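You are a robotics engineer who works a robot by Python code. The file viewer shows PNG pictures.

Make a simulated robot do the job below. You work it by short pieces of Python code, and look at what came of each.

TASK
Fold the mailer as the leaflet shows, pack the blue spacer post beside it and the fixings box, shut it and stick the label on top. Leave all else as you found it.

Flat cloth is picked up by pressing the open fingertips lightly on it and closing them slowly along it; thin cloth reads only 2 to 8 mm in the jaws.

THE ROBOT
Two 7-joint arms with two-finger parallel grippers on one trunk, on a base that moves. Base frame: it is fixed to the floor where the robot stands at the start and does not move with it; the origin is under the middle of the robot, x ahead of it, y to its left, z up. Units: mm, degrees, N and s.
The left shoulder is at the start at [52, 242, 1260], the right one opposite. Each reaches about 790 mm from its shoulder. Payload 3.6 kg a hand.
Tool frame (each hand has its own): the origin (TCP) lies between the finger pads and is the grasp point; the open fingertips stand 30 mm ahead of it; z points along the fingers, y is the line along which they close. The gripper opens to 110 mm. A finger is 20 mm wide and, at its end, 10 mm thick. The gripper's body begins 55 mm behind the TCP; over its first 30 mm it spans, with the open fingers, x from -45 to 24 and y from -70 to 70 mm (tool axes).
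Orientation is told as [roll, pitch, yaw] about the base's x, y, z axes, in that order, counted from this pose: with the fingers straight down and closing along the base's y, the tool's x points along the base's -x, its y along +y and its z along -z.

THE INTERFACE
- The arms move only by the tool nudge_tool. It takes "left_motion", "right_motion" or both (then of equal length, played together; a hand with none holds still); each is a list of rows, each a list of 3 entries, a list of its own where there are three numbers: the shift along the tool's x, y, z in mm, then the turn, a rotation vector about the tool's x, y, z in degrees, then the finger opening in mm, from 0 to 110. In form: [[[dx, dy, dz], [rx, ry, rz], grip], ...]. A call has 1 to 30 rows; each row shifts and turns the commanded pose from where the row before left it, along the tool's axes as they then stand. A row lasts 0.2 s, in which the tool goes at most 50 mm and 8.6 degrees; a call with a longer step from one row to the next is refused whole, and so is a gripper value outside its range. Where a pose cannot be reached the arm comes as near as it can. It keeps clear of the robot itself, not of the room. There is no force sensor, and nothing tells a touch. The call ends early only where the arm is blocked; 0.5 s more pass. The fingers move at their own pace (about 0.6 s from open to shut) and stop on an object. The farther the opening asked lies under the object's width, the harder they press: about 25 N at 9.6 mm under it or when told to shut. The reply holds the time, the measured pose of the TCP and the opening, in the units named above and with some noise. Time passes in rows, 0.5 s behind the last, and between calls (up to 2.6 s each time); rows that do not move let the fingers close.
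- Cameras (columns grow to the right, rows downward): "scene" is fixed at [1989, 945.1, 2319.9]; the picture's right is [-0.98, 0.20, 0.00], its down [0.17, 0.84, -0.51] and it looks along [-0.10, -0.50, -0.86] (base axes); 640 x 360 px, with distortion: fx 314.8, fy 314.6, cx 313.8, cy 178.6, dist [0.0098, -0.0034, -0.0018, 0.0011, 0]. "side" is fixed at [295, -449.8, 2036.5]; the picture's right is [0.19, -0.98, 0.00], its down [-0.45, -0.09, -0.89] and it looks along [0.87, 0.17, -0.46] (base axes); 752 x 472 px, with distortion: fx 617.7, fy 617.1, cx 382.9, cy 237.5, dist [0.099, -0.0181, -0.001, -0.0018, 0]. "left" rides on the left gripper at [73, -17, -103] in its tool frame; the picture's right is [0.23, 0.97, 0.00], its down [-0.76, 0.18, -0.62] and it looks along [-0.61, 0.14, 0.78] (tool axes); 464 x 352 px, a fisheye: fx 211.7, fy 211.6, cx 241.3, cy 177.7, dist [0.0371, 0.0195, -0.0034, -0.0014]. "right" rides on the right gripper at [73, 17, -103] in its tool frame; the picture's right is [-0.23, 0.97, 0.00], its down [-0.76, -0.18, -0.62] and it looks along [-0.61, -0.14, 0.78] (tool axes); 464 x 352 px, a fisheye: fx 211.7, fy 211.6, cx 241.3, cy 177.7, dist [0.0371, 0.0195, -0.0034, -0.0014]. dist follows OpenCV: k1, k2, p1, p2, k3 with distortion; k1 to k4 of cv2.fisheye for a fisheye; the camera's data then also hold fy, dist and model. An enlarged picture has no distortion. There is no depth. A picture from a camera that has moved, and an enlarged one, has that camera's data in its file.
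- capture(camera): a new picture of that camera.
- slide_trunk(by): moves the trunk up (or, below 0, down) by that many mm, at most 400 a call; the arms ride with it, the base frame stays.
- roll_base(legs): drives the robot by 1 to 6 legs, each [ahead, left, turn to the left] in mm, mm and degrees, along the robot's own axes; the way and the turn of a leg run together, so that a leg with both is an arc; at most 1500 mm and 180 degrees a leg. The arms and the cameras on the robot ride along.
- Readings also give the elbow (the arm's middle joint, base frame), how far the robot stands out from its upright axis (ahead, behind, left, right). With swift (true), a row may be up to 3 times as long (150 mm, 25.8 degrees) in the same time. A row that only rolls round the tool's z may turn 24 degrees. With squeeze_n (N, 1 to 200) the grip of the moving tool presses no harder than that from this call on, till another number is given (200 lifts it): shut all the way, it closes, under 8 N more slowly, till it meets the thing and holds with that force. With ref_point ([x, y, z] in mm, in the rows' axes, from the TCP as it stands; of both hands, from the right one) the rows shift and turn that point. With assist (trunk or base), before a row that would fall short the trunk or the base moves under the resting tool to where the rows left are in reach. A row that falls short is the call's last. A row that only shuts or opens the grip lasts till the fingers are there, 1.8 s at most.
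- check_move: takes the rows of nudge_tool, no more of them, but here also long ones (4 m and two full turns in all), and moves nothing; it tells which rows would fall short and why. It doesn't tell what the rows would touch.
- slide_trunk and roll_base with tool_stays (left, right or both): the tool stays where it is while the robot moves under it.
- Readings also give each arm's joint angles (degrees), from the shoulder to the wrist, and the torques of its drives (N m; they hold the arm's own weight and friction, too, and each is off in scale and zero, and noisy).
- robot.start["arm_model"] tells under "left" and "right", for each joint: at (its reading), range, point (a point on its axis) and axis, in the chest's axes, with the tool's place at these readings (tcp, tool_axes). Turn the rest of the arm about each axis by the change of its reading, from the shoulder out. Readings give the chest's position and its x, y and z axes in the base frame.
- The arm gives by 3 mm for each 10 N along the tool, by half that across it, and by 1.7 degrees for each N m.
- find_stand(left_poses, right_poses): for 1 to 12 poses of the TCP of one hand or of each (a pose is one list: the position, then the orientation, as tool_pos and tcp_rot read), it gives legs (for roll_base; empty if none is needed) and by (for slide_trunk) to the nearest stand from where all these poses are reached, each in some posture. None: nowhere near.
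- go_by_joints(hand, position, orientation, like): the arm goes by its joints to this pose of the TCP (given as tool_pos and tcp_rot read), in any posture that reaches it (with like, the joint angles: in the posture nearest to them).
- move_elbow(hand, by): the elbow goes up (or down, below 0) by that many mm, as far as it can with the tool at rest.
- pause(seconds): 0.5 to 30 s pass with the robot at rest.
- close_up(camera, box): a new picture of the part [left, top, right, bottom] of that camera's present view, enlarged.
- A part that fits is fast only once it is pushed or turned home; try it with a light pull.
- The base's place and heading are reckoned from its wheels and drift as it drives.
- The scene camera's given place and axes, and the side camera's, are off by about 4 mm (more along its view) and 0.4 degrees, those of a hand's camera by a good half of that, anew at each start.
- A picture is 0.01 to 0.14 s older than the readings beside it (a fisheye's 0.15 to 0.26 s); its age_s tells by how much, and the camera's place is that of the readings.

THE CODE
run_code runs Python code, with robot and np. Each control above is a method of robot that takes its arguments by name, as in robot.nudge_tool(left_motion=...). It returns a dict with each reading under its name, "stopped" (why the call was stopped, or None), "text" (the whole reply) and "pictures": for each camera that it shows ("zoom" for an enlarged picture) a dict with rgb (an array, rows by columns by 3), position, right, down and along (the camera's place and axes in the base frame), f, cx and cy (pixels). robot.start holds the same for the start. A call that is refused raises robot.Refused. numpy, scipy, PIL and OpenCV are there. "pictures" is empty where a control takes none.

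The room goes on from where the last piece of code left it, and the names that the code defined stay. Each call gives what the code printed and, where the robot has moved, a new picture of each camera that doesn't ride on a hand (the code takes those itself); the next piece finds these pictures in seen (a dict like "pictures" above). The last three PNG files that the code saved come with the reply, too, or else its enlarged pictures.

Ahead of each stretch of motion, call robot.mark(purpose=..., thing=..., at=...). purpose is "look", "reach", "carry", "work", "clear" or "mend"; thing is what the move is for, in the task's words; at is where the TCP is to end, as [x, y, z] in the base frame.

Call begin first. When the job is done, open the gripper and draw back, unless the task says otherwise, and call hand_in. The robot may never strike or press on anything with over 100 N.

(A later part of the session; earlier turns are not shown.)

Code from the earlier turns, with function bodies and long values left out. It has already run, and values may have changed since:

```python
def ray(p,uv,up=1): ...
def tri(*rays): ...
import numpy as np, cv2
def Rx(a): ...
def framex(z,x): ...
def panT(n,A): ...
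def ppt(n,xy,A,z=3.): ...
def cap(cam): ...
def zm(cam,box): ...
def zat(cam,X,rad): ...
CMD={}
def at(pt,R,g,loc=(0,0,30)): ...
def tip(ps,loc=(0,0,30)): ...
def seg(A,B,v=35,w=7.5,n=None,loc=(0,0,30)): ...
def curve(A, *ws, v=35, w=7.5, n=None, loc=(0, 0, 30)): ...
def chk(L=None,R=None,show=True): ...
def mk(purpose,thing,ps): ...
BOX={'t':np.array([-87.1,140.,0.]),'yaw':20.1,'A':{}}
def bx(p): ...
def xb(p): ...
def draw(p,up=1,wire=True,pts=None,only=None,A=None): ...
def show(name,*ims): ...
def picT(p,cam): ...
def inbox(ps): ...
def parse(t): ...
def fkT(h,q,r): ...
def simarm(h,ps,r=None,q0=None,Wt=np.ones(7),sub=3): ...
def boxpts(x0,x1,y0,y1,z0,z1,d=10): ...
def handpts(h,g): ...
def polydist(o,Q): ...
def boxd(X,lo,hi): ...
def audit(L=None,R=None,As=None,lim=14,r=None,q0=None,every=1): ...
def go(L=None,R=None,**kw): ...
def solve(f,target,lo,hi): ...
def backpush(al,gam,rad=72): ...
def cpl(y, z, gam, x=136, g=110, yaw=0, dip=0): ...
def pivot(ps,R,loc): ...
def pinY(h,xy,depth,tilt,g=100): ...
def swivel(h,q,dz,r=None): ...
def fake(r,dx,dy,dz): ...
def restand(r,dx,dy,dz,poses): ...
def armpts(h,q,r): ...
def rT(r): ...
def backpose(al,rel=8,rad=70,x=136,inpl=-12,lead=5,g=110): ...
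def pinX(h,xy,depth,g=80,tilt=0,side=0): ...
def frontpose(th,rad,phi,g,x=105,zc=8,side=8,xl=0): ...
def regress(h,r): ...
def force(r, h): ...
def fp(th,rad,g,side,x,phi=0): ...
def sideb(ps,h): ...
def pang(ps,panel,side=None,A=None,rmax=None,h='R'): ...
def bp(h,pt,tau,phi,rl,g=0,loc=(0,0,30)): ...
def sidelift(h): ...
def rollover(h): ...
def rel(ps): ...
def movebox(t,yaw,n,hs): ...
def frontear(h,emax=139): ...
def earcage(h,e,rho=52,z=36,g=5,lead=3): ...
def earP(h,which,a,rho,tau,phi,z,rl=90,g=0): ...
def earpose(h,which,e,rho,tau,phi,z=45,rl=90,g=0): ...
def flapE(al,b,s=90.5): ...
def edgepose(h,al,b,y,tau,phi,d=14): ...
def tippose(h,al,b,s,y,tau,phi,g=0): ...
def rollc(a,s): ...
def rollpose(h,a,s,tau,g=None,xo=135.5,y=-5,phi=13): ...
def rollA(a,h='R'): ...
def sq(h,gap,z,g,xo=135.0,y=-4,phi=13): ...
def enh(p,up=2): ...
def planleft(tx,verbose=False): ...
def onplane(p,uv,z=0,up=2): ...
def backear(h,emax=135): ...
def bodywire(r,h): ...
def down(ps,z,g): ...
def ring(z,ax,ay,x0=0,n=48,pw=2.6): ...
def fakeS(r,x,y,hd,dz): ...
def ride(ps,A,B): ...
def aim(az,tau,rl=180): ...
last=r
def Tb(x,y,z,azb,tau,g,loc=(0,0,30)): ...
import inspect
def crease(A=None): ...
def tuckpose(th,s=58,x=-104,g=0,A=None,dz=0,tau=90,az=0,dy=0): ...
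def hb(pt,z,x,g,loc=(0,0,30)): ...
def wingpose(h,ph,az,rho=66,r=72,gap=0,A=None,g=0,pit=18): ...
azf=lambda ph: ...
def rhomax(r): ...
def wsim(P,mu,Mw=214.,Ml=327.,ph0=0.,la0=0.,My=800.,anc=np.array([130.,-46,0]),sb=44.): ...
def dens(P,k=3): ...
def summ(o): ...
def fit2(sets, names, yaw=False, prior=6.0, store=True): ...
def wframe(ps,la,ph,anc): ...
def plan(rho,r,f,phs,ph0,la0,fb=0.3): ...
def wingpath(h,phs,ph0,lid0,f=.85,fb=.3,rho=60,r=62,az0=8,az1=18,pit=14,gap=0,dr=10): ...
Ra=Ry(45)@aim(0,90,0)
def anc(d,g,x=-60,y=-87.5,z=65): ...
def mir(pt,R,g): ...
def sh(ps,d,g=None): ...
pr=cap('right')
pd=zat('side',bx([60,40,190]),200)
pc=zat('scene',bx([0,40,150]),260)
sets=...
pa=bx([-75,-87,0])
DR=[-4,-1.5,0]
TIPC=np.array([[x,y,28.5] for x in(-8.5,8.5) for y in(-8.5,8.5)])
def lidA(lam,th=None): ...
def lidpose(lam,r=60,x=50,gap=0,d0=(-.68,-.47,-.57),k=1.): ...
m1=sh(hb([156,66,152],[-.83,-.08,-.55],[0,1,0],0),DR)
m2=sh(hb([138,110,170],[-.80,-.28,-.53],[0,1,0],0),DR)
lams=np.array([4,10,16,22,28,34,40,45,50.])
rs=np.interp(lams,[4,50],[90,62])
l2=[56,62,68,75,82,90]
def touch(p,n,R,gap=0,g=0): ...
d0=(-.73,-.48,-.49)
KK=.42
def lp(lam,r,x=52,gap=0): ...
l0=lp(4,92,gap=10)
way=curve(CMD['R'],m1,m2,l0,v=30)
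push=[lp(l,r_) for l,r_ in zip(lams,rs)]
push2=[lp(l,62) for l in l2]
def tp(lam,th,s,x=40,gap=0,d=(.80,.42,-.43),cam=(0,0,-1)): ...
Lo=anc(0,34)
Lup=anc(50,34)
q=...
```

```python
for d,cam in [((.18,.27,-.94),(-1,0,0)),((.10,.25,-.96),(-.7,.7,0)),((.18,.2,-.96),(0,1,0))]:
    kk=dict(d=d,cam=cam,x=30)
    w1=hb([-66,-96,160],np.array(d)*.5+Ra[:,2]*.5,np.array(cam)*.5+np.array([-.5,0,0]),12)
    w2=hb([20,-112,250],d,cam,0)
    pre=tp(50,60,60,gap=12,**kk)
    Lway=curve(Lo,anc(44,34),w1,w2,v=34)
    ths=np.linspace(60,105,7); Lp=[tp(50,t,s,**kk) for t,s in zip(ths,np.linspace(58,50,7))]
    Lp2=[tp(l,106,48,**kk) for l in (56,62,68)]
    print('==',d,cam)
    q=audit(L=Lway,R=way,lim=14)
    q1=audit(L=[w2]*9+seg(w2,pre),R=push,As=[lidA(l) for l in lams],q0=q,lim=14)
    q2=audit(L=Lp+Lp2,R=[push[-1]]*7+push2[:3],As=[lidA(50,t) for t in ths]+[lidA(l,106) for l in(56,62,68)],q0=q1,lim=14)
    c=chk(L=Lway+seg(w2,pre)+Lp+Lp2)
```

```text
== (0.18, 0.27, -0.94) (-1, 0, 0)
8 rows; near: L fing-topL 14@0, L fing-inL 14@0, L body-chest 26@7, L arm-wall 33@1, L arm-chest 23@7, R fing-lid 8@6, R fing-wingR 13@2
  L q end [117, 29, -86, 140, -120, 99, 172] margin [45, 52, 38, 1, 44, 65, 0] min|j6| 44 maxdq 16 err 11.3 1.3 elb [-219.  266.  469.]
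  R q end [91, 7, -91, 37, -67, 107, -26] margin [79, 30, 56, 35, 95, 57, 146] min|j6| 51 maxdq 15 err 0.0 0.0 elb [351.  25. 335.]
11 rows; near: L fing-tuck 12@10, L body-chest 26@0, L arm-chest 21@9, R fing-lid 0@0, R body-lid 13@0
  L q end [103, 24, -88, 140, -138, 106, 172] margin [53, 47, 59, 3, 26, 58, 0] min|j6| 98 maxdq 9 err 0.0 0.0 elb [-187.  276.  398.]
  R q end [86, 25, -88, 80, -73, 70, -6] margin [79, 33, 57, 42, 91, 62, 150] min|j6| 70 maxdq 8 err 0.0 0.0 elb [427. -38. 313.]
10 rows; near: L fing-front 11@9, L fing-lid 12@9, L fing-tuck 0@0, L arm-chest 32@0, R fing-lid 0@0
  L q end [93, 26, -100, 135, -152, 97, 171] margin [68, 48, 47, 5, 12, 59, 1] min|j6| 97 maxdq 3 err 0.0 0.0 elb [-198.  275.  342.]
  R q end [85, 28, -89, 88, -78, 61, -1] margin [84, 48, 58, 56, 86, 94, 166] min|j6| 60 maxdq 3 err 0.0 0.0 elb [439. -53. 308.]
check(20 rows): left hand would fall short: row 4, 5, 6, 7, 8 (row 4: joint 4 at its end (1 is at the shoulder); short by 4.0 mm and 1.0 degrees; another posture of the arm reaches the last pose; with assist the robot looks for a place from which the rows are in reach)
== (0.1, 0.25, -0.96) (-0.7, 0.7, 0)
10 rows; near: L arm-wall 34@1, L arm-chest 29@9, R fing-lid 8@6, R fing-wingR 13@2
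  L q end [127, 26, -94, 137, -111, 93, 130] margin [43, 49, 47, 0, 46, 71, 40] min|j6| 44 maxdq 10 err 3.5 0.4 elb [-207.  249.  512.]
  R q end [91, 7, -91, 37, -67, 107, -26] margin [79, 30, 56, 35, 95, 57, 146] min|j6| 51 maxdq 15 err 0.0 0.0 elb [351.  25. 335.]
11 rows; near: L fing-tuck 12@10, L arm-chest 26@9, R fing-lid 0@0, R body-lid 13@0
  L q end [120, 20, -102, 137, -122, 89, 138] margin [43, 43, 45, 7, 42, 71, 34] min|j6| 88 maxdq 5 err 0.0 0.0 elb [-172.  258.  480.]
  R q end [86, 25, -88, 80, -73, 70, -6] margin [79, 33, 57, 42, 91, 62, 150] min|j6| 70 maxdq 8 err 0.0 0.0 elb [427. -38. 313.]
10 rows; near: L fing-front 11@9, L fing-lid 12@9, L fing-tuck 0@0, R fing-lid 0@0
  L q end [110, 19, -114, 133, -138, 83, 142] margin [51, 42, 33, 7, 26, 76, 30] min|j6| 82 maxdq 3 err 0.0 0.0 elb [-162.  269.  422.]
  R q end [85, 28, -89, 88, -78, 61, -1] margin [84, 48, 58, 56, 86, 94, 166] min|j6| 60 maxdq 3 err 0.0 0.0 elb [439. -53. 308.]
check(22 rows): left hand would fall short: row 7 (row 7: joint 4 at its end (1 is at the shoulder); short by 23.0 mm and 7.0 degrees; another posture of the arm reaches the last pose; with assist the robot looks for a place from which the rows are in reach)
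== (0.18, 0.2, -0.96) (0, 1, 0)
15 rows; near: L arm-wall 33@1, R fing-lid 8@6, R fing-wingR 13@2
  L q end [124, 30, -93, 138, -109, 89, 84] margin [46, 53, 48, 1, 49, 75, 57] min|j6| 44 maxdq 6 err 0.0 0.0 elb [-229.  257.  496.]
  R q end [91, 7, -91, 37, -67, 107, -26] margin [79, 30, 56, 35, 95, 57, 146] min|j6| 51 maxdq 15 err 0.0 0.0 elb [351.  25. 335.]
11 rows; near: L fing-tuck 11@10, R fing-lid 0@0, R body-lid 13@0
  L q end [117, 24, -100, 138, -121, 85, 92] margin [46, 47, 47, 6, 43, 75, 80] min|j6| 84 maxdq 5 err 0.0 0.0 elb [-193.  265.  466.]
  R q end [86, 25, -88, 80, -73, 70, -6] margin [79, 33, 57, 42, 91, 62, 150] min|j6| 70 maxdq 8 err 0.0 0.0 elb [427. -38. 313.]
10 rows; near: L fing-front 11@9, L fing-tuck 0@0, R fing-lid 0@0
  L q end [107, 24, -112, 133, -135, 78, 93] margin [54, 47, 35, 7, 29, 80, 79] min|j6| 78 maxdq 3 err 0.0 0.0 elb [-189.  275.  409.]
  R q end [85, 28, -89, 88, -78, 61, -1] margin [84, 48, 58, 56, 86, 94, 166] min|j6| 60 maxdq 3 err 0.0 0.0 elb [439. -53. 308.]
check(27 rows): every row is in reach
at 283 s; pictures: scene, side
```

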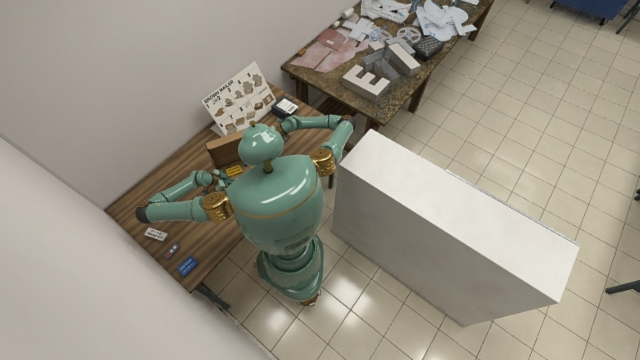

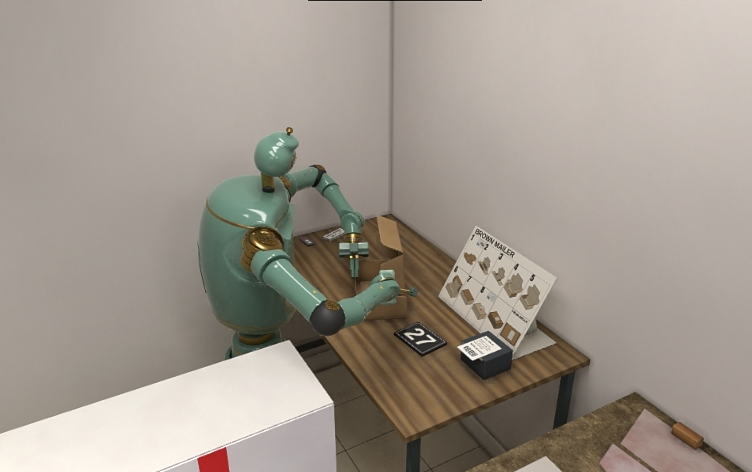

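```python
dL=(.05,.14,-.99); kk=dict(d=dL,cam=(0,1,0),x=36)
w1=hb([-58,-86,150],[.46,.04,-.89],[-.72,.62,-.3],12)
w2=hb([30,-112,246],dL,(0,1,0),0)
Lway=curve(Lo,anc(42,34),w1,w2,v=34,w=8.3)
pre=tp(50,60,60,gap=12,**kk)
Lp=[tp(50,t,s,**kk) for t,s in zip(ths,np.linspace(58,50,7))]; Lp2=[tp(l,106,48,**kk) for l in (56,62,68)]
Rway=curve(CMD['R'],m1,m2,l0,n=len(Lway))
q=audit(L=Lway,R=Rway,lim=25)
q1=audit(L=[w2]*9+seg(w2,pre),R=push,As=[lidA(l) for l in lams],q0=q,lim=20)
q2=audit(L=Lp+Lp2,R=[push[-1]]*7+push2[:3],As=[lidA(50,t) for t in ths]+[lidA(l,106) for l in(56,62,68)],q0=q1,lim=14)
print([(xb(tip(p)).round().tolist(),s[1].round().tolist(),round(s[0][3])) for p,s in zip(Lway,simarm('L',Lway))])
c=chk(L=Lway+seg(w2,pre)+Lp+Lp2)
```

```text
14 rows; near: L fing-front 15@0, L fing-earFL 23@0, L fing-sideL 21@0, L fing-topL 16@0, L fing-inL 15@0, L body-tuck 23@6, L body-wingL 12@3, L cam-tuck 13@9, R fing-lid 8@13, R fing-wingR 15@5, R body-lid 23@13, R body-tuck 25@13, R body-wingR 24@13
  L q end [126, 22, -96, 130, -104, 92, 79] margin [44, 45, 48, 7, 54, 72, 56] min|j6| 44 maxdq 5 err 0.0 0.0 elb [-189.  247.  513.]
  R q end [91, 7, -91, 37, -67, 107, -26] margin [79, 30, 56, 35, 92, 57, 146] min|j6| 42 maxdq 9 err 0.0 0.0 elb [351.  25. 335.]
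11 rows; near: L fing-tuck 12@10, R fing-lid 0@0, R body-lid 13@0, R body-tuck 17@0, R body-wingR 14@0
  L q end [120, 18, -102, 131, -113, 88, 86] margin [44, 41, 45, 13, 51, 72, 86] min|j6| 87 maxdq 4 err 0.0 0.0 elb [-163.  255.  483.]
  R q end [86, 25, -88, 80, -73, 70, -6] margin [79, 33, 57, 42, 91, 61, 150] min|j6| 70 maxdq 8 err 0.0 0.0 elb [427. -38. 312.]
10 rows; near: L fing-front 13@9, L fing-lid 12@9, L fing-tuck 0@0, R fing-lid 0@0
  L q end [111, 17, -112, 126, -125, 81, 88] margin [51, 40, 35, 14, 39, 77, 84] min|j6| 80 maxdq 2 err 0.0 0.0 elb [-152.  266.  428.]
  R q end [85, 28, -89, 88, -78, 61, -1] margin [84, 48, 58, 56, 86, 94, 166] min|j6| 61 maxdq 3 err 0.0 0.0 elb [439. -53. 307.]
[([-87.0, -88.0, 90.0], [-436.0, 194.0, 340.0], 128), ([-89.0, -87.0, 105.0], [-436.0, 196.0, 347.0], 130), ([-85.0, -87.0, 116.0], [-429.0, 203.0, 352.0], 131), ([-79.0, -87.0, 125.0], [-418.0, 212.0, 358.0], 133), ([-71.0, -86.0, 134.0], [-406.0, 222.0, 364.0], 135), ([-63.0, -86.0, 143.0], [-391.0, 232.0, 371.0], 136), ([-55.0, -86.0, 154.0], [-373.0, 242.0, 382.0], 137), ([-46.0, -87.0, 166.0], [-351.0, 252.0, 396.0], 137), ([-36.0, -90.0, 178.0], [-327.0, 261.0, 412.0], 136), ([-25.0, -93.0, 191.0], [-300.0, 266.0, 430.0], 136), ([-13.0, -97.0, 204.0], [-273.0, 268.0, 449.0], 135), ([1.0, -101.0, 218.0], [-244.0, 265.0, 470.0], 134), ([15.0, -106.0, 232.0], [-216.0, 258.0, 492.0], 132), ([30.0, -112.0, 246.0], [-189.0, 247.0, 513.0], 130)]
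check(26 rows): every row is in reach
at 283 s; pictures: scene, side
```

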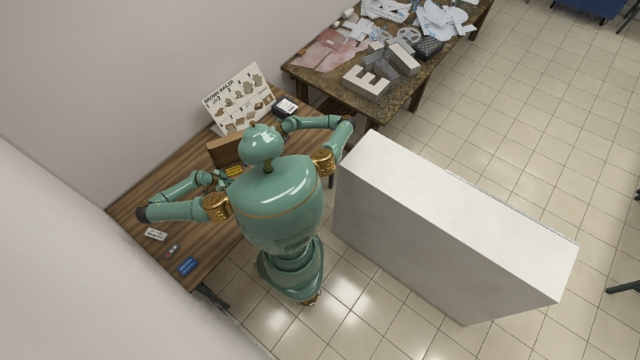

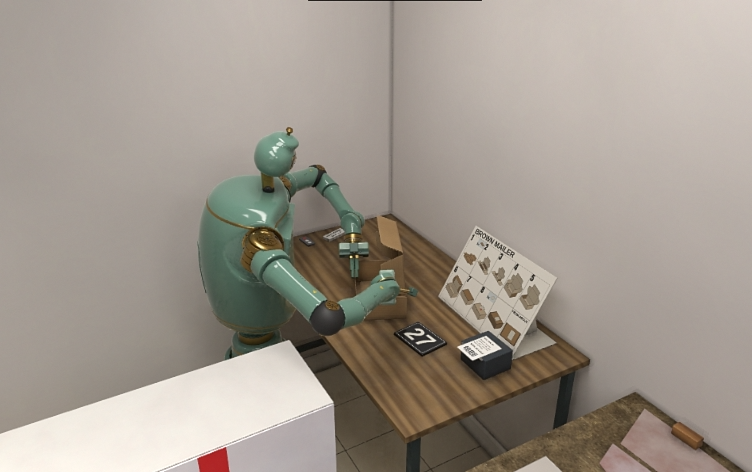

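```python
ps_=cap('scene'); pd=cap('side')
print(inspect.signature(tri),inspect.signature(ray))
cs={'TL':((201.5,101.5),(475.5,226)),'TR':((255,61.5),(556.5,277)),'BL':((223,139),(438.5,296))}
def tri2(obs):
    M=np.zeros((3,3));b=np.zeros(3)
    for p,uv in obs:
        o=p['position']; d=onplane(p,uv,0,1)-o; d=d/np.linalg.norm(d); K=np.eye(3)-np.outer(d,d); M+=K;b+=K@o
    return np.linalg.solve(M,b)
LF={k:tri2([(ps_,a),(pd,b)]) for k,(a,b) in cs.items()}; print(LF)
u=LF['TR']-LF['TL']; v=LF['BL']-LF['TL']
G=np.array([LF['TL']+a*u+b*v for a in np.linspace(0,1,40) for b in np.linspace(0,1,30)])+[8,2,0]
from scipy.spatial.distance import cdist
def leafd(h,path):
    S=simarm(h,path); out=[]
    for p,s in zip(path,S):
        X=np.vstack(list(handpts(h,p[2]).values()))@p[1].T+p[0]; Xa,ra=armpts(h,s[0],last)
        out.append(round(min(cdist(X,G).min(),(cdist(Xa,G).min(1)-ra).min())))
    return out
print(leafd('R',Rway+push))
```

```text
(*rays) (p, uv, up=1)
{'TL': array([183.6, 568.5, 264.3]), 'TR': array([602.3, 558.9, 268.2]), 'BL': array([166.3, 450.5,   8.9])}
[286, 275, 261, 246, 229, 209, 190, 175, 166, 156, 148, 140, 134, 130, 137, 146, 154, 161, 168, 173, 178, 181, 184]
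at 283 s; pictures: none, as the robot has not moved
```

```python
w1=hb([-58,-88,157],[.46,.04,-.89],[-.72,.62,-.3],12)
w2=hb([32,-114,250],dL,(0,1,0),0)
Lo=(CMD['L'][0],CMD['L'][1],34.)
Lway=curve(Lo,anc(42,34),w1,w2,v=34,w=8.3); Rway=curve(CMD['R'],m1,m2,l0,n=len(Lway))
q=audit(L=Lway,R=Rway,lim=16)
mk('clear','mailer front wall',anc(42,34)); r=go(L=[Lo],quiet=True)
mk('reach','mailer lid',l0); r=go(L=Lway,R=Rway)
pr=cap('right'); pl=cap('left'); pd=zat('side',bx([0,0,170]),280)
on=['lid','tuck','wingR','wingL','back','topR','topL','front']
show('a.png',draw(pr,2,only=['lid','back']),draw(pl,2,only=['tuck','wingR','wingL','topR','topL','front'])); show('b.png',draw(pd,2,only=on))
```

```text
14 rows; near: L fing-front 15@0, L fing-topL 15@0, L fing-inL 15@0, L body-wingL 12@3, R fing-lid 8@13, R fing-wingR 15@5
  L q end [127, 22, -95, 130, -104, 93, 79] margin [43, 45, 48, 6, 55, 71, 57] min|j6| 44 maxdq 5 err 0.0 0.0 elb [-187.  246.  515.]
  R q end [91, 7, -91, 37, -67, 107, -26] margin [79, 30, 56, 35, 92, 57, 146] min|j6| 42 maxdq 9 err 0.0 0.0 elb [351.  25. 335.]
L tip [ 69.8 102.5 247.2] err [ 1.5 -0.1 -2.8] rot [-0.   0.   0.2] w 0.2 elb [-184.  248.  515.] q [126, 22, -96, 130, -105, 93, 80]
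R tip [167.7 290.  179.1] err [-1.7  1.  -3.6] rot [0.2 0.1 0.3] w 0.1 elb [344.  26. 335.] q [91, 5, -92, 34, -67, 108, -28]
at 287 s; pictures: scene, side, a.png, b.png
```

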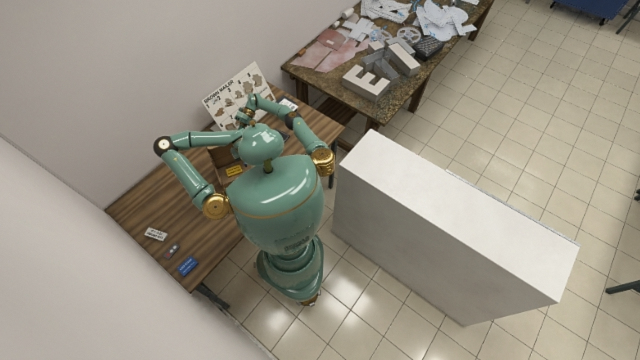

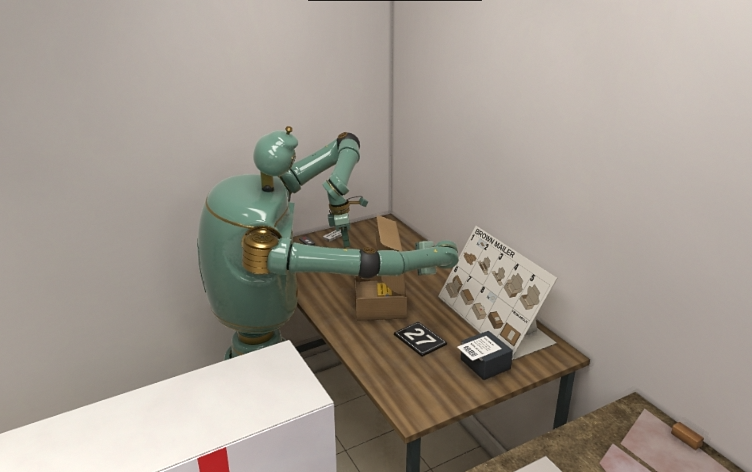

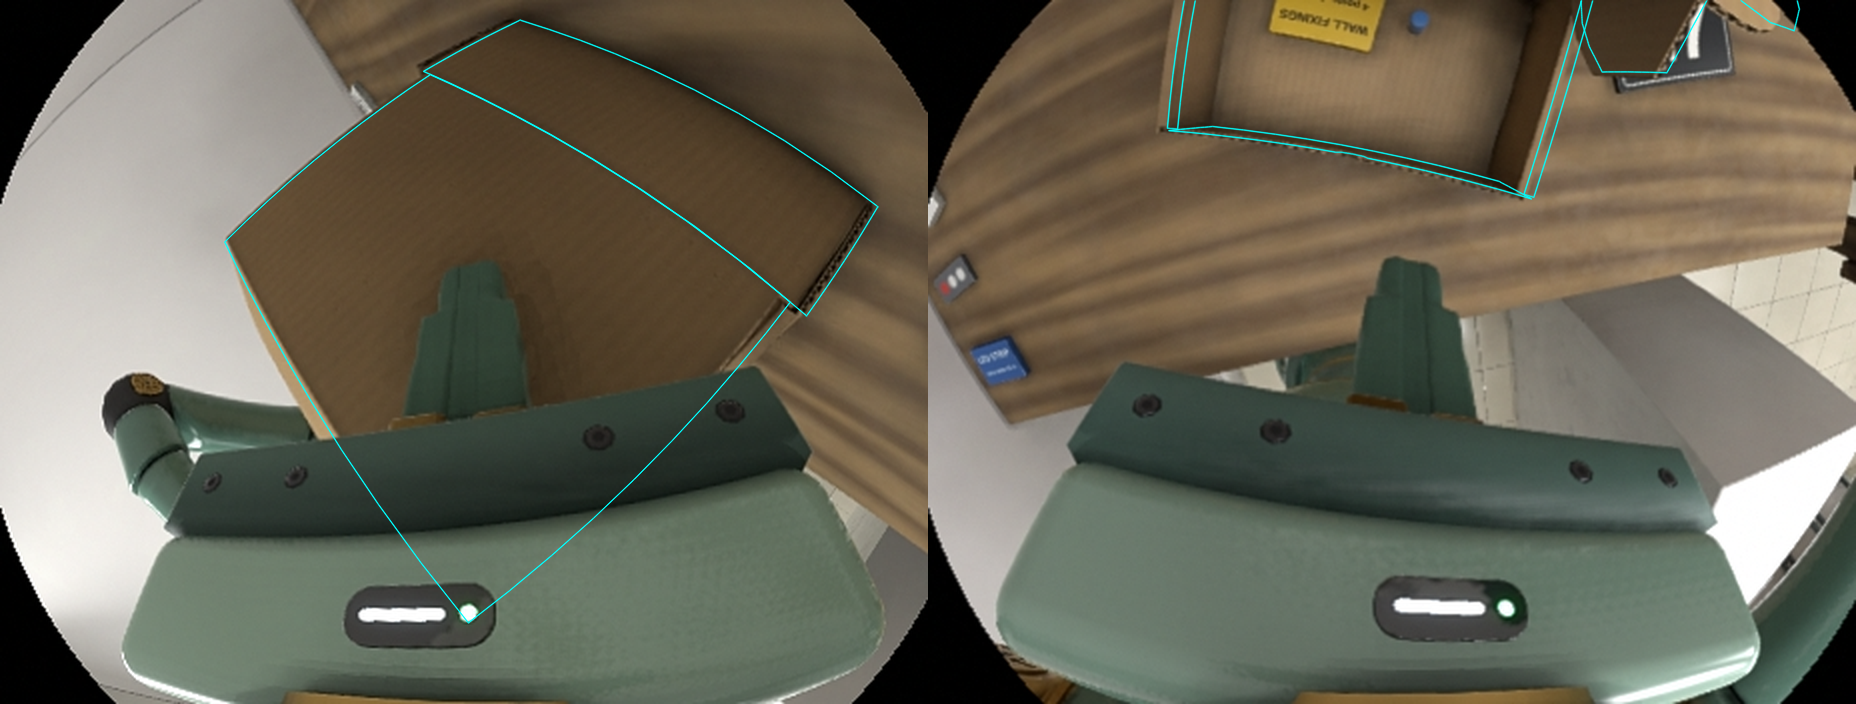

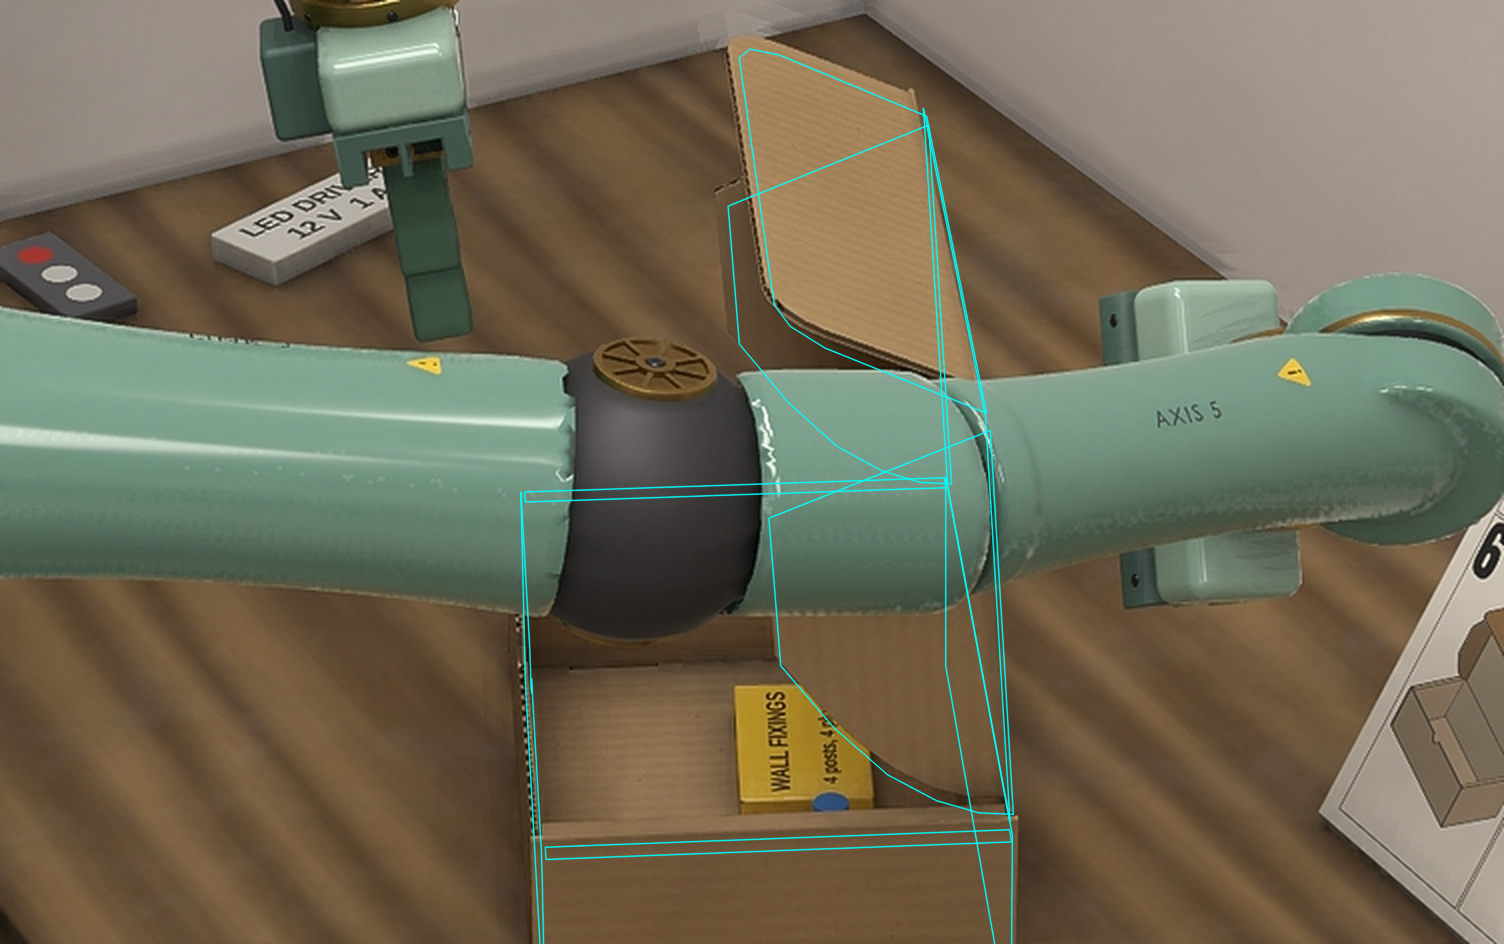

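```python
DR=[-3,-1,1.5]
push=[lp(l,r_) for l,r_ in zip(lams,rs)]
mk('work','mailer lid',push[5]); r=go(R=push[:6]); print(force(r,'R'))
A=lidA(34)
pr=cap('right'); pl=cap('left'); pd=zat('side',bx([0,0,150]),260); pc=zat('scene',bx([-80,20,130]),190)
show('a.png',draw(pr,2,only=['lid','back'],A=A),draw(pl,2,only=['tuck','topR','topL','front'],A=A)); show('b.png',draw(pd,1.4,only=on,A=A),draw(pc,1.4,wire=False))
```

```text
L tip [ 70.  102.4 247.3] err [ 1.7 -0.2 -2.7] rot [ 0.1 -0.   0.2] w 0.2 elb [-185.  245.  515.] q [126, 22, -96, 130, -105, 93, 80]
R tip [149.1 249.2 159. ] err [ 1.1 -0.1  0.4] rot [-0.1  0.2  0.3] w 0.1 elb [416. -25. 324.] q [88, 21, -88, 71, -69, 79, -10]
[-0.9  1.2  0.1]
at 289 s; pictures: scene, side, a.png, b.png
```

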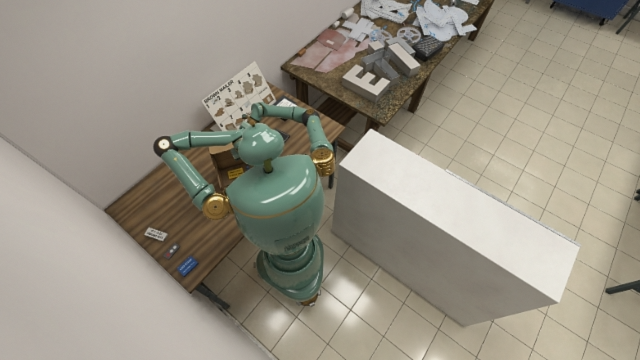

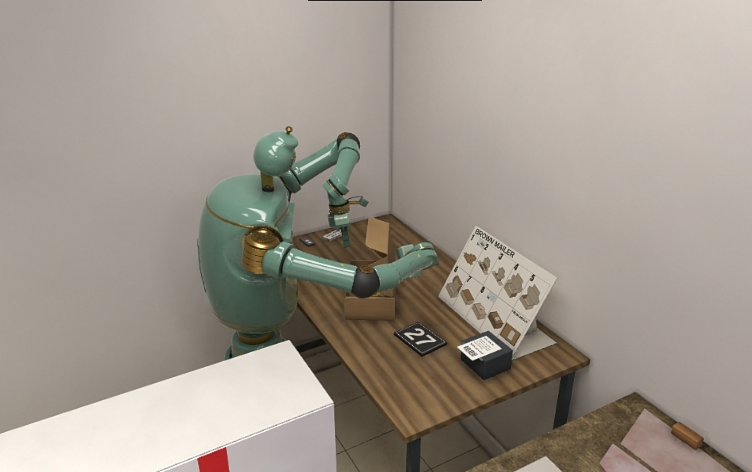

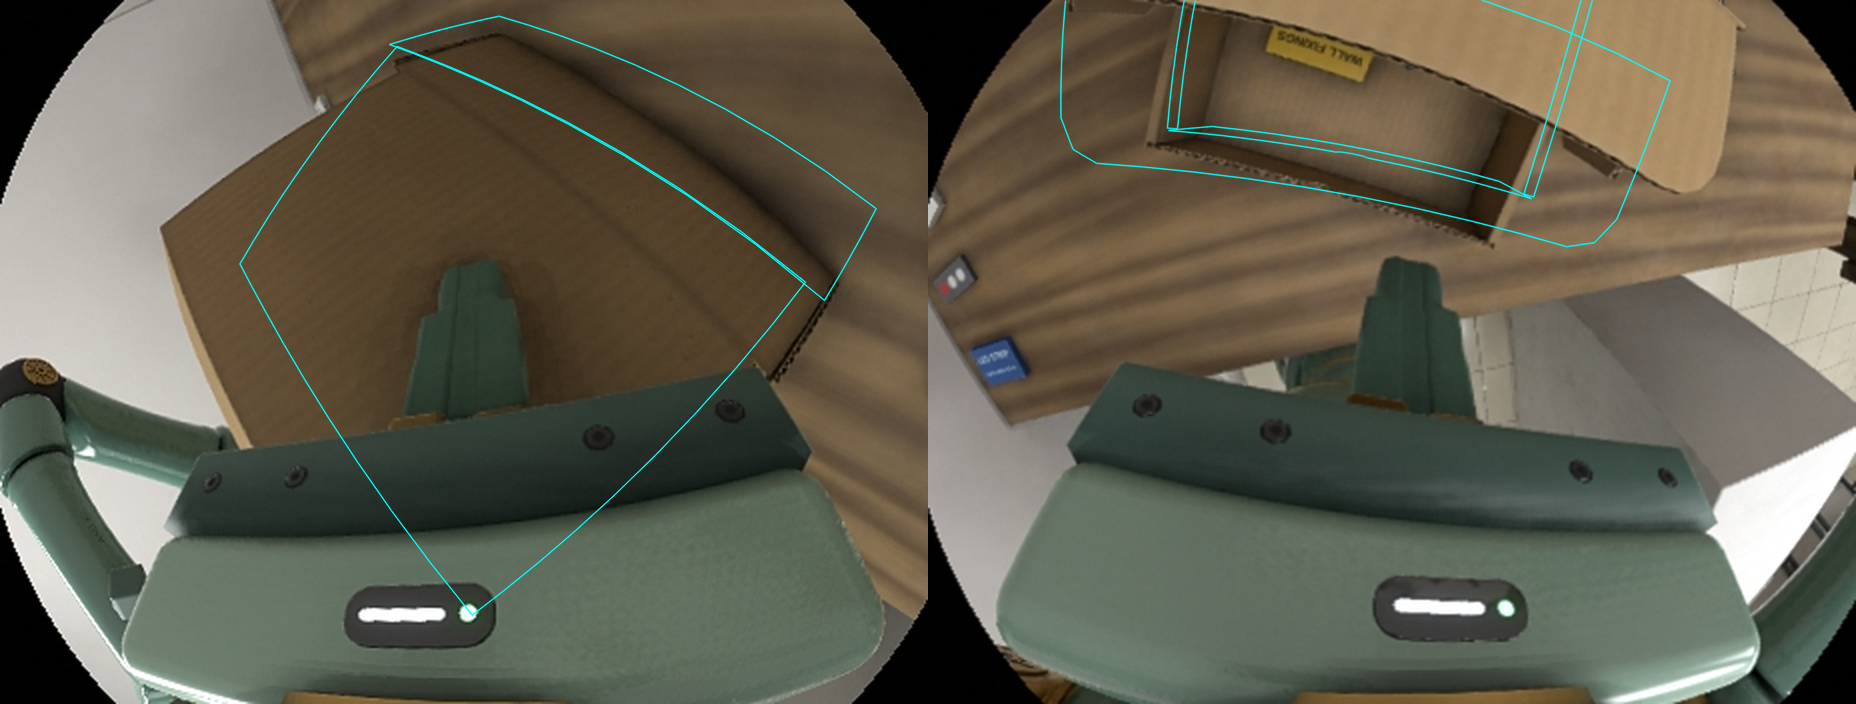

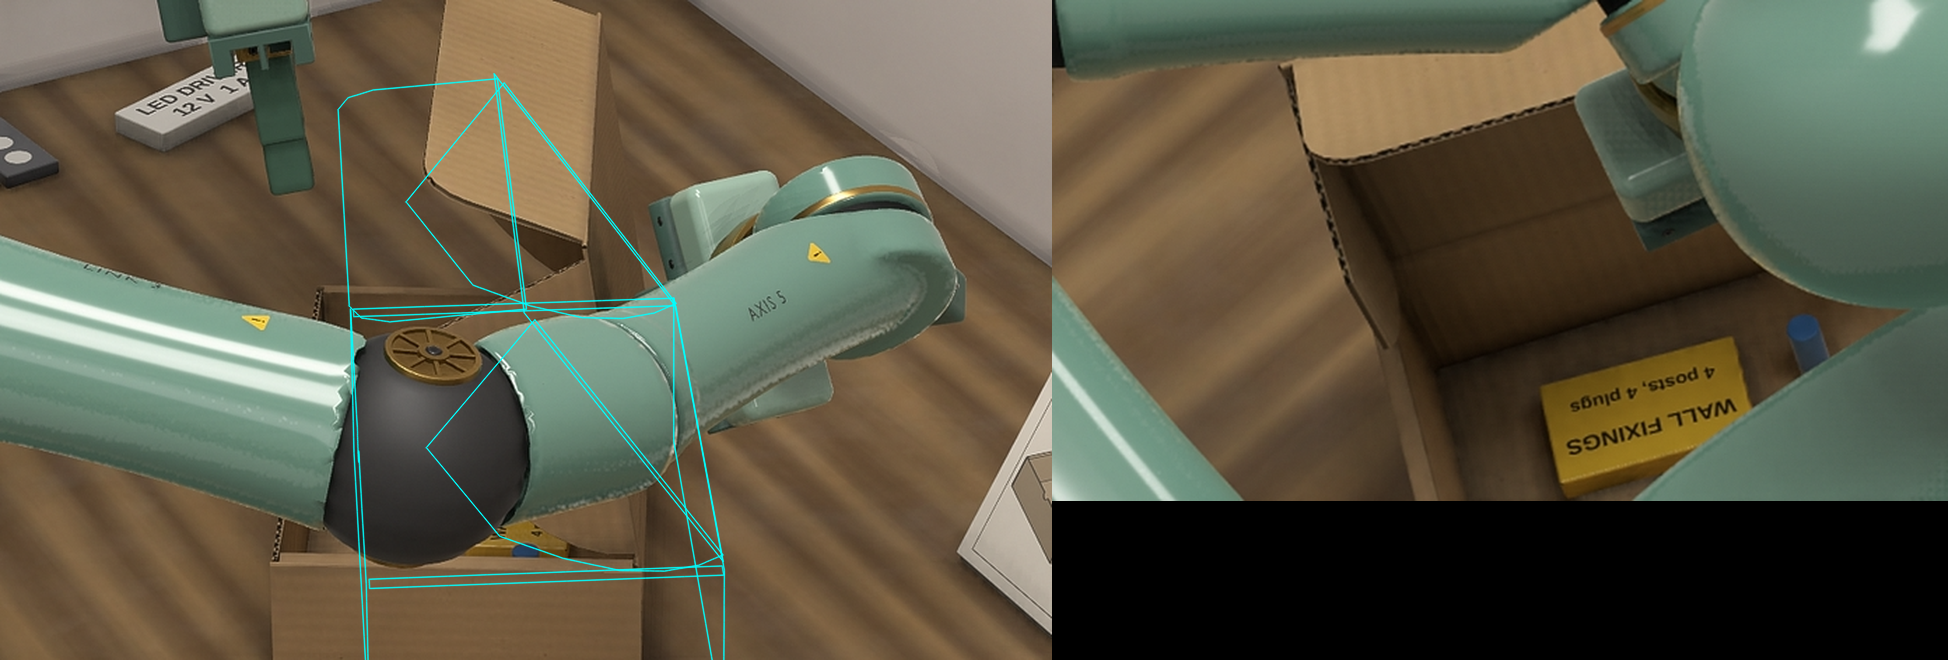

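```python
plz=zm('left',[60,0,410,140]); prz=zm('right',[70,5,430,230])
show('a.png',draw(plz,3.4,wire=False)); show('b.png',draw(prz,2.6,wire=False)); show('c.png',draw(pd,2,wire=False)); print(plz['rgb'].shape,prz['rgb'].shape)
```

```text
(464, 464, 3) (464, 464, 3)
at 289 s; pictures: a.png, b.png, c.png
```

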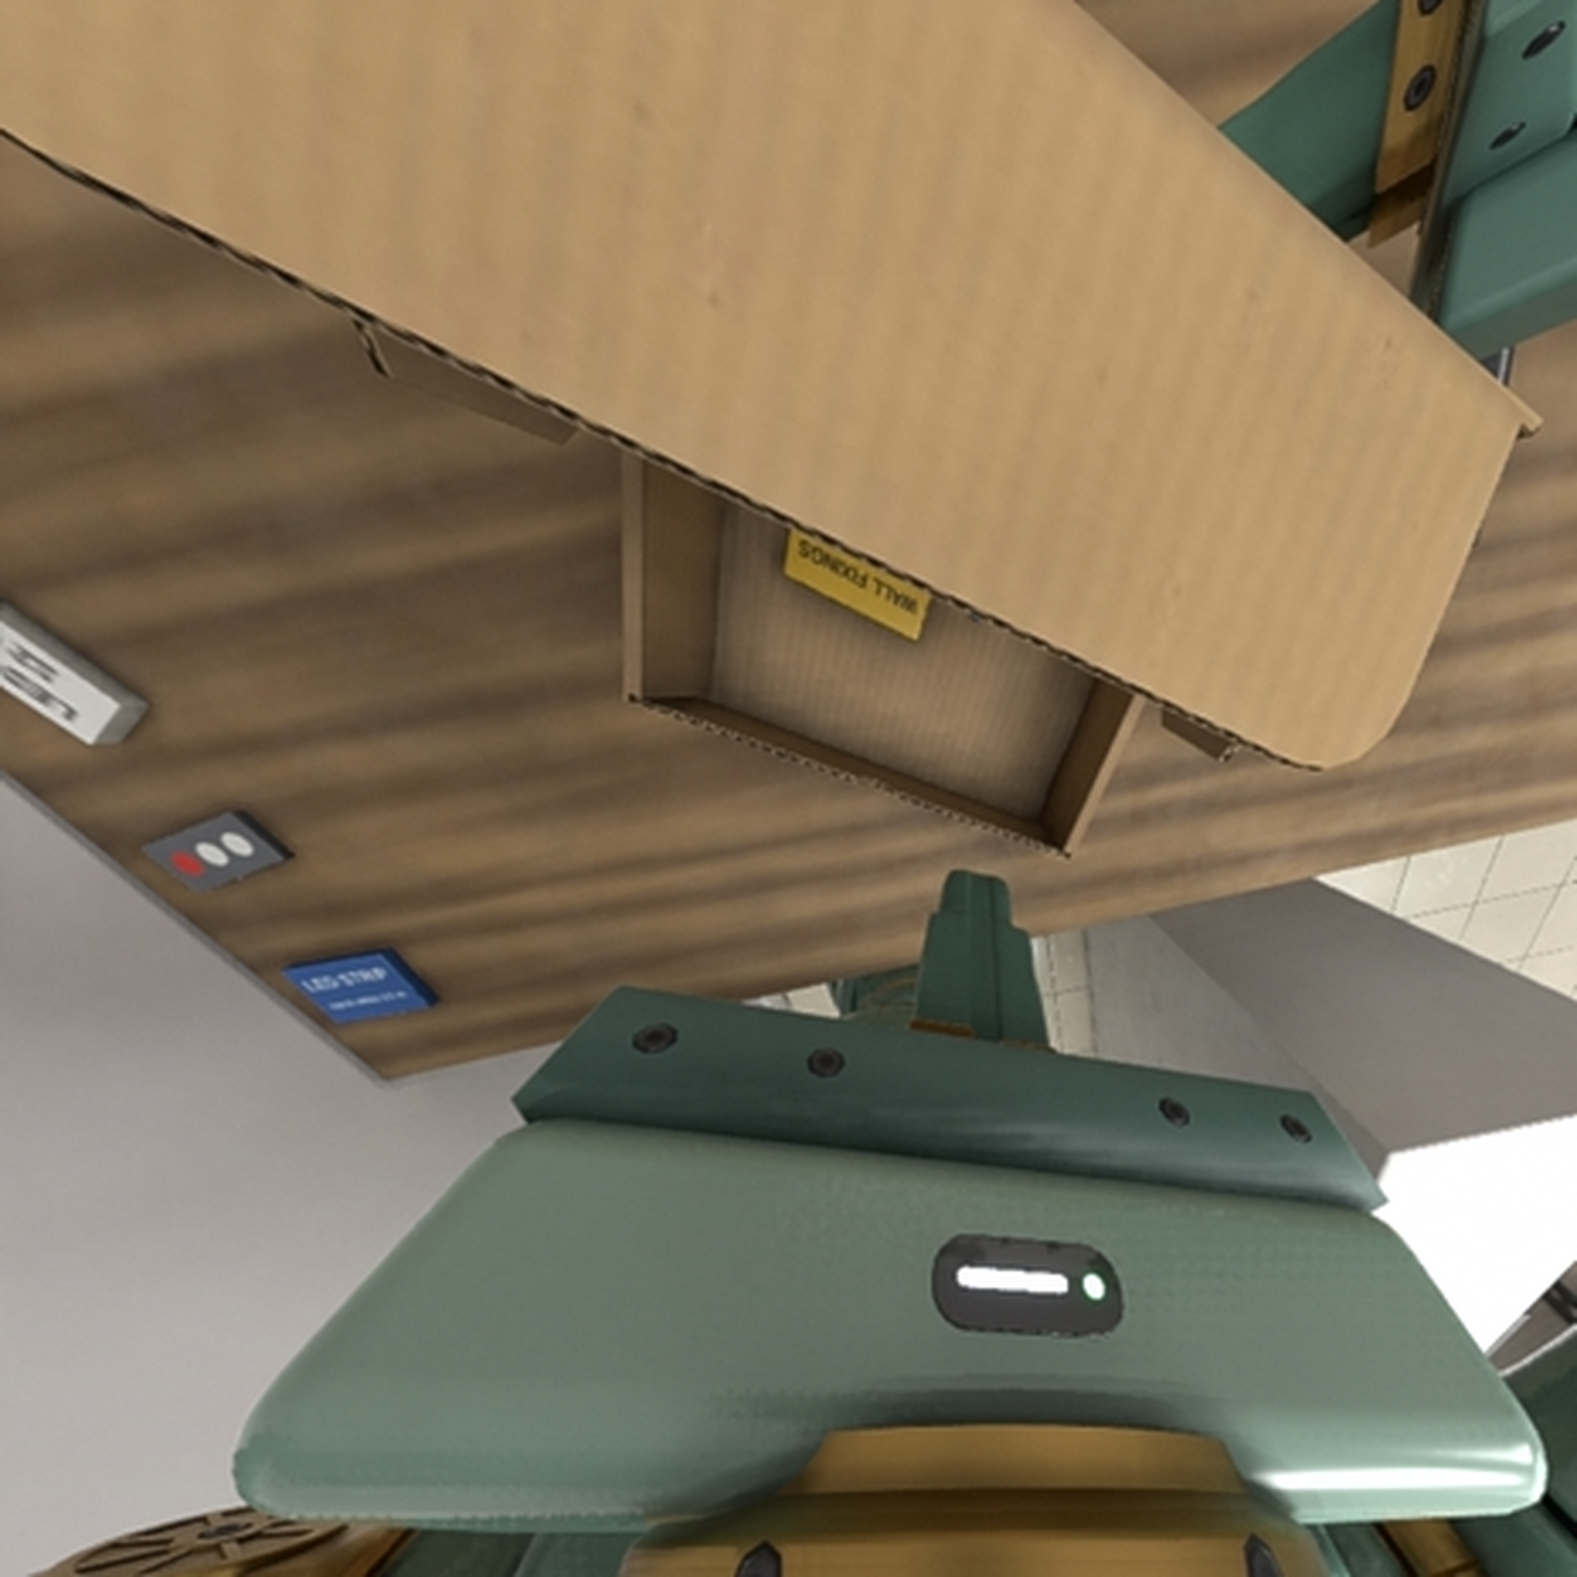

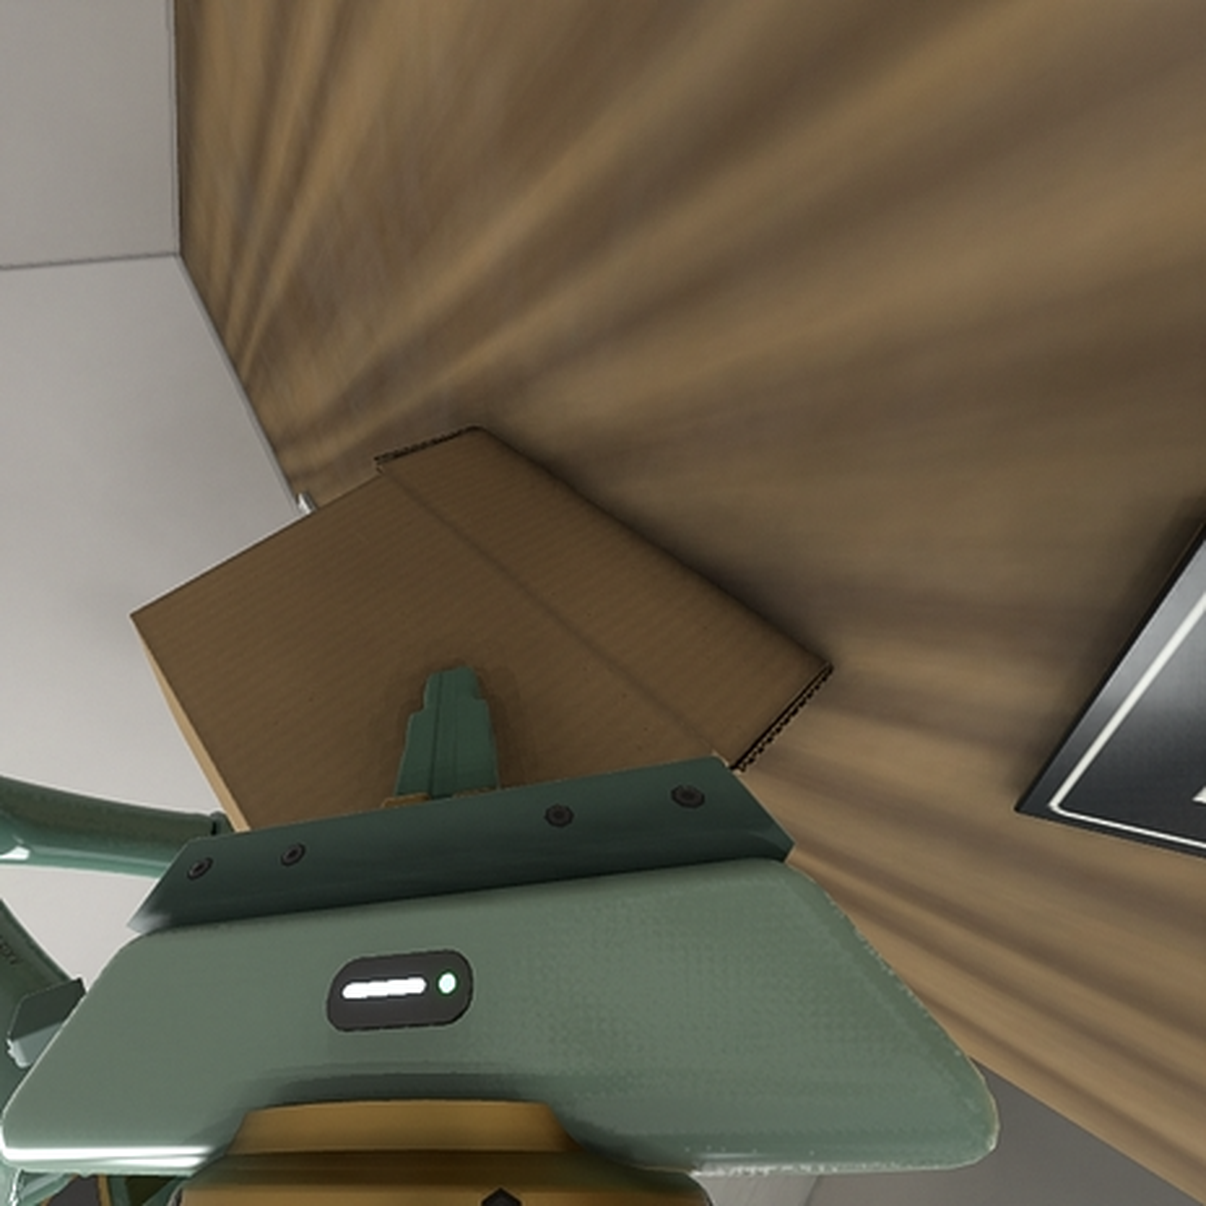

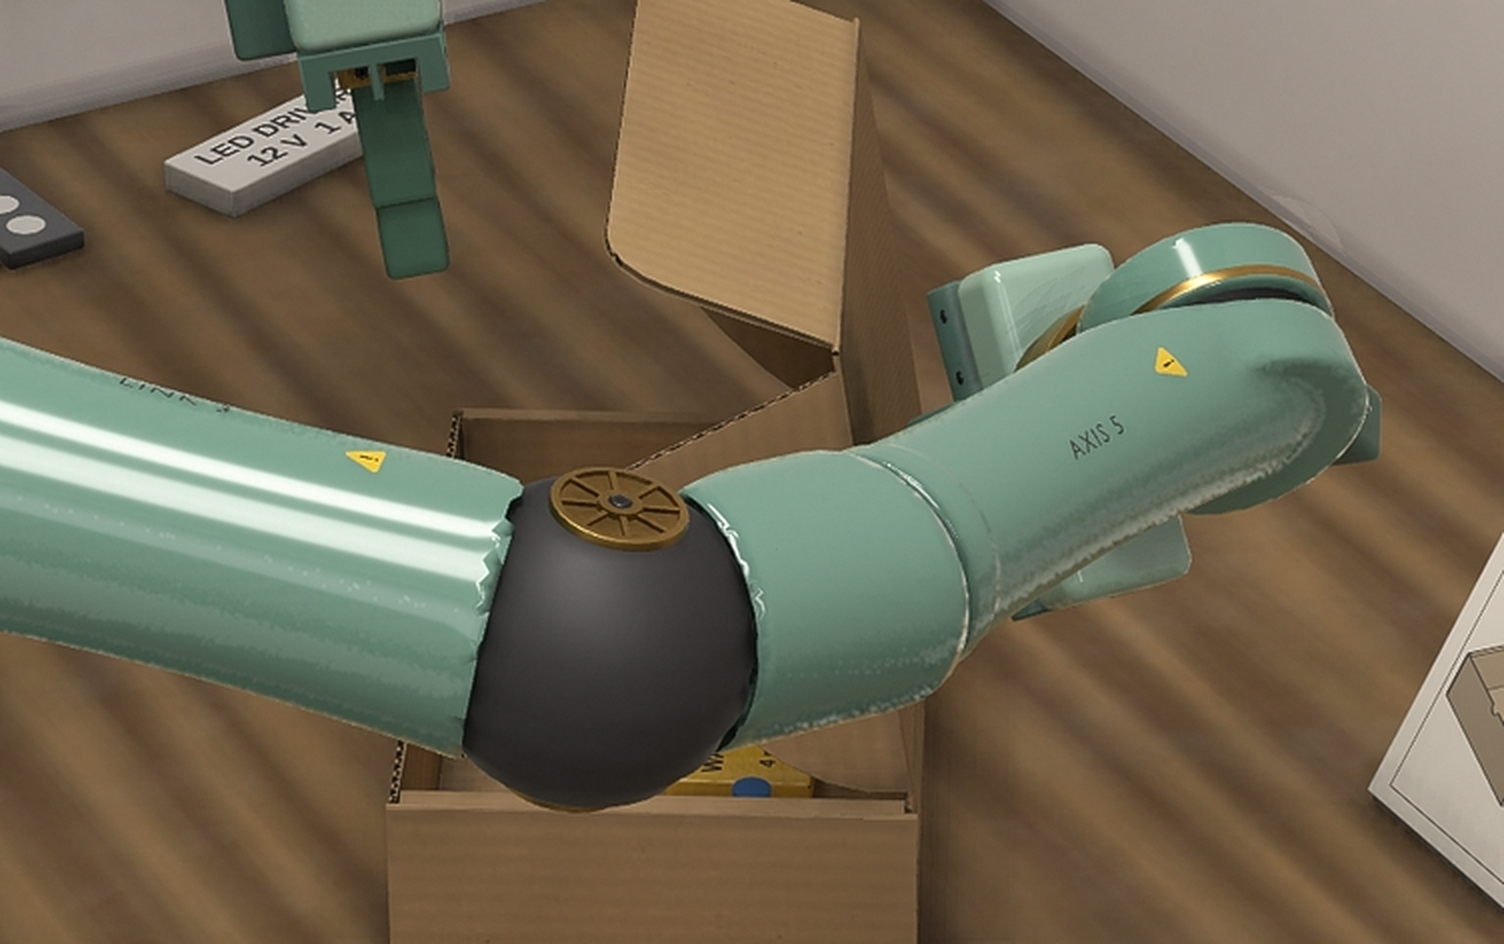

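```python
BOX['t']=bx([-8,-28,0]); BOX['yaw']=-32.5; BOX['A']['lid']=9
sets=[(plz,3.4,[('front',(-131,-175.3),(632,699)),('front',(131,-175.3),(1068,855)),('base',(-125.4,-85.5),(708,698),3),('base',(125.4,-85.5),(1040,818),3),('lid',(122.5,344.7),(1540,428),0),('wingR',(202.2,311),(1226,760)),('wingL',(-202.2,311),(384,373)),('wingL',(-202.2,250),(568,443)),('tuck',(98,426.3),(1320,768),0)]),
(prz,2.6,[('back',(-131,87),(478,428),0),('back',(-131,175.8),(378,466),0),('back',(131,87),(828,664),0),('lid',(-122.5,344.7),(131,614),0),('back',(131,175.8),(733,765),0)]),
(pd,2,[('lid',(122.5,344.7),(839,354),0),('lid',(-122.5,344.7),(858,20),0),('sideR',(221.5,88.3),(918,815),0),('sideR',(221.5,-88.3),(388,808),0),('front',(-131,-175.3),(457,412)),('tuck',(118,408),(658,290),0)])]
x=fit2(sets,['lid','tuck','wingL','wingR','back'],yaw=True,prior=15,store=False)
```

```text
{'lid': 8.9, 'tuck': 57.1, 'wingL': 90.1, 'wingR': 86.7, 'back': 90.7} shifts [[2.9, 2.5, -1.5], [3.5, -1.5, 0.8], [1.6, 1.6, 3.6]] dyaw -0.33
res [ 1.  -1.3  0.5  0.8  4.3  1.1 -2.2  3.6  0.4 -5.8 -0.9  2.3  2.3  2.9 -4.4 -0.3 -1.5 -0.5  0.2  0.2 -0.1  3.5 -1.7 -1.8 -2.3 -1.   0.3  0.7  2.4
 -1.6  1.2  0.2 -0.1  0.1 -2.3  1.7  2.7  1.3 -0.4  2.1 -1.  -0.8  4.   0.1 -3.1 -4.4  0.1  0.1  0.2]
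at 289 s; pictures: none, as the robot has not moved
```

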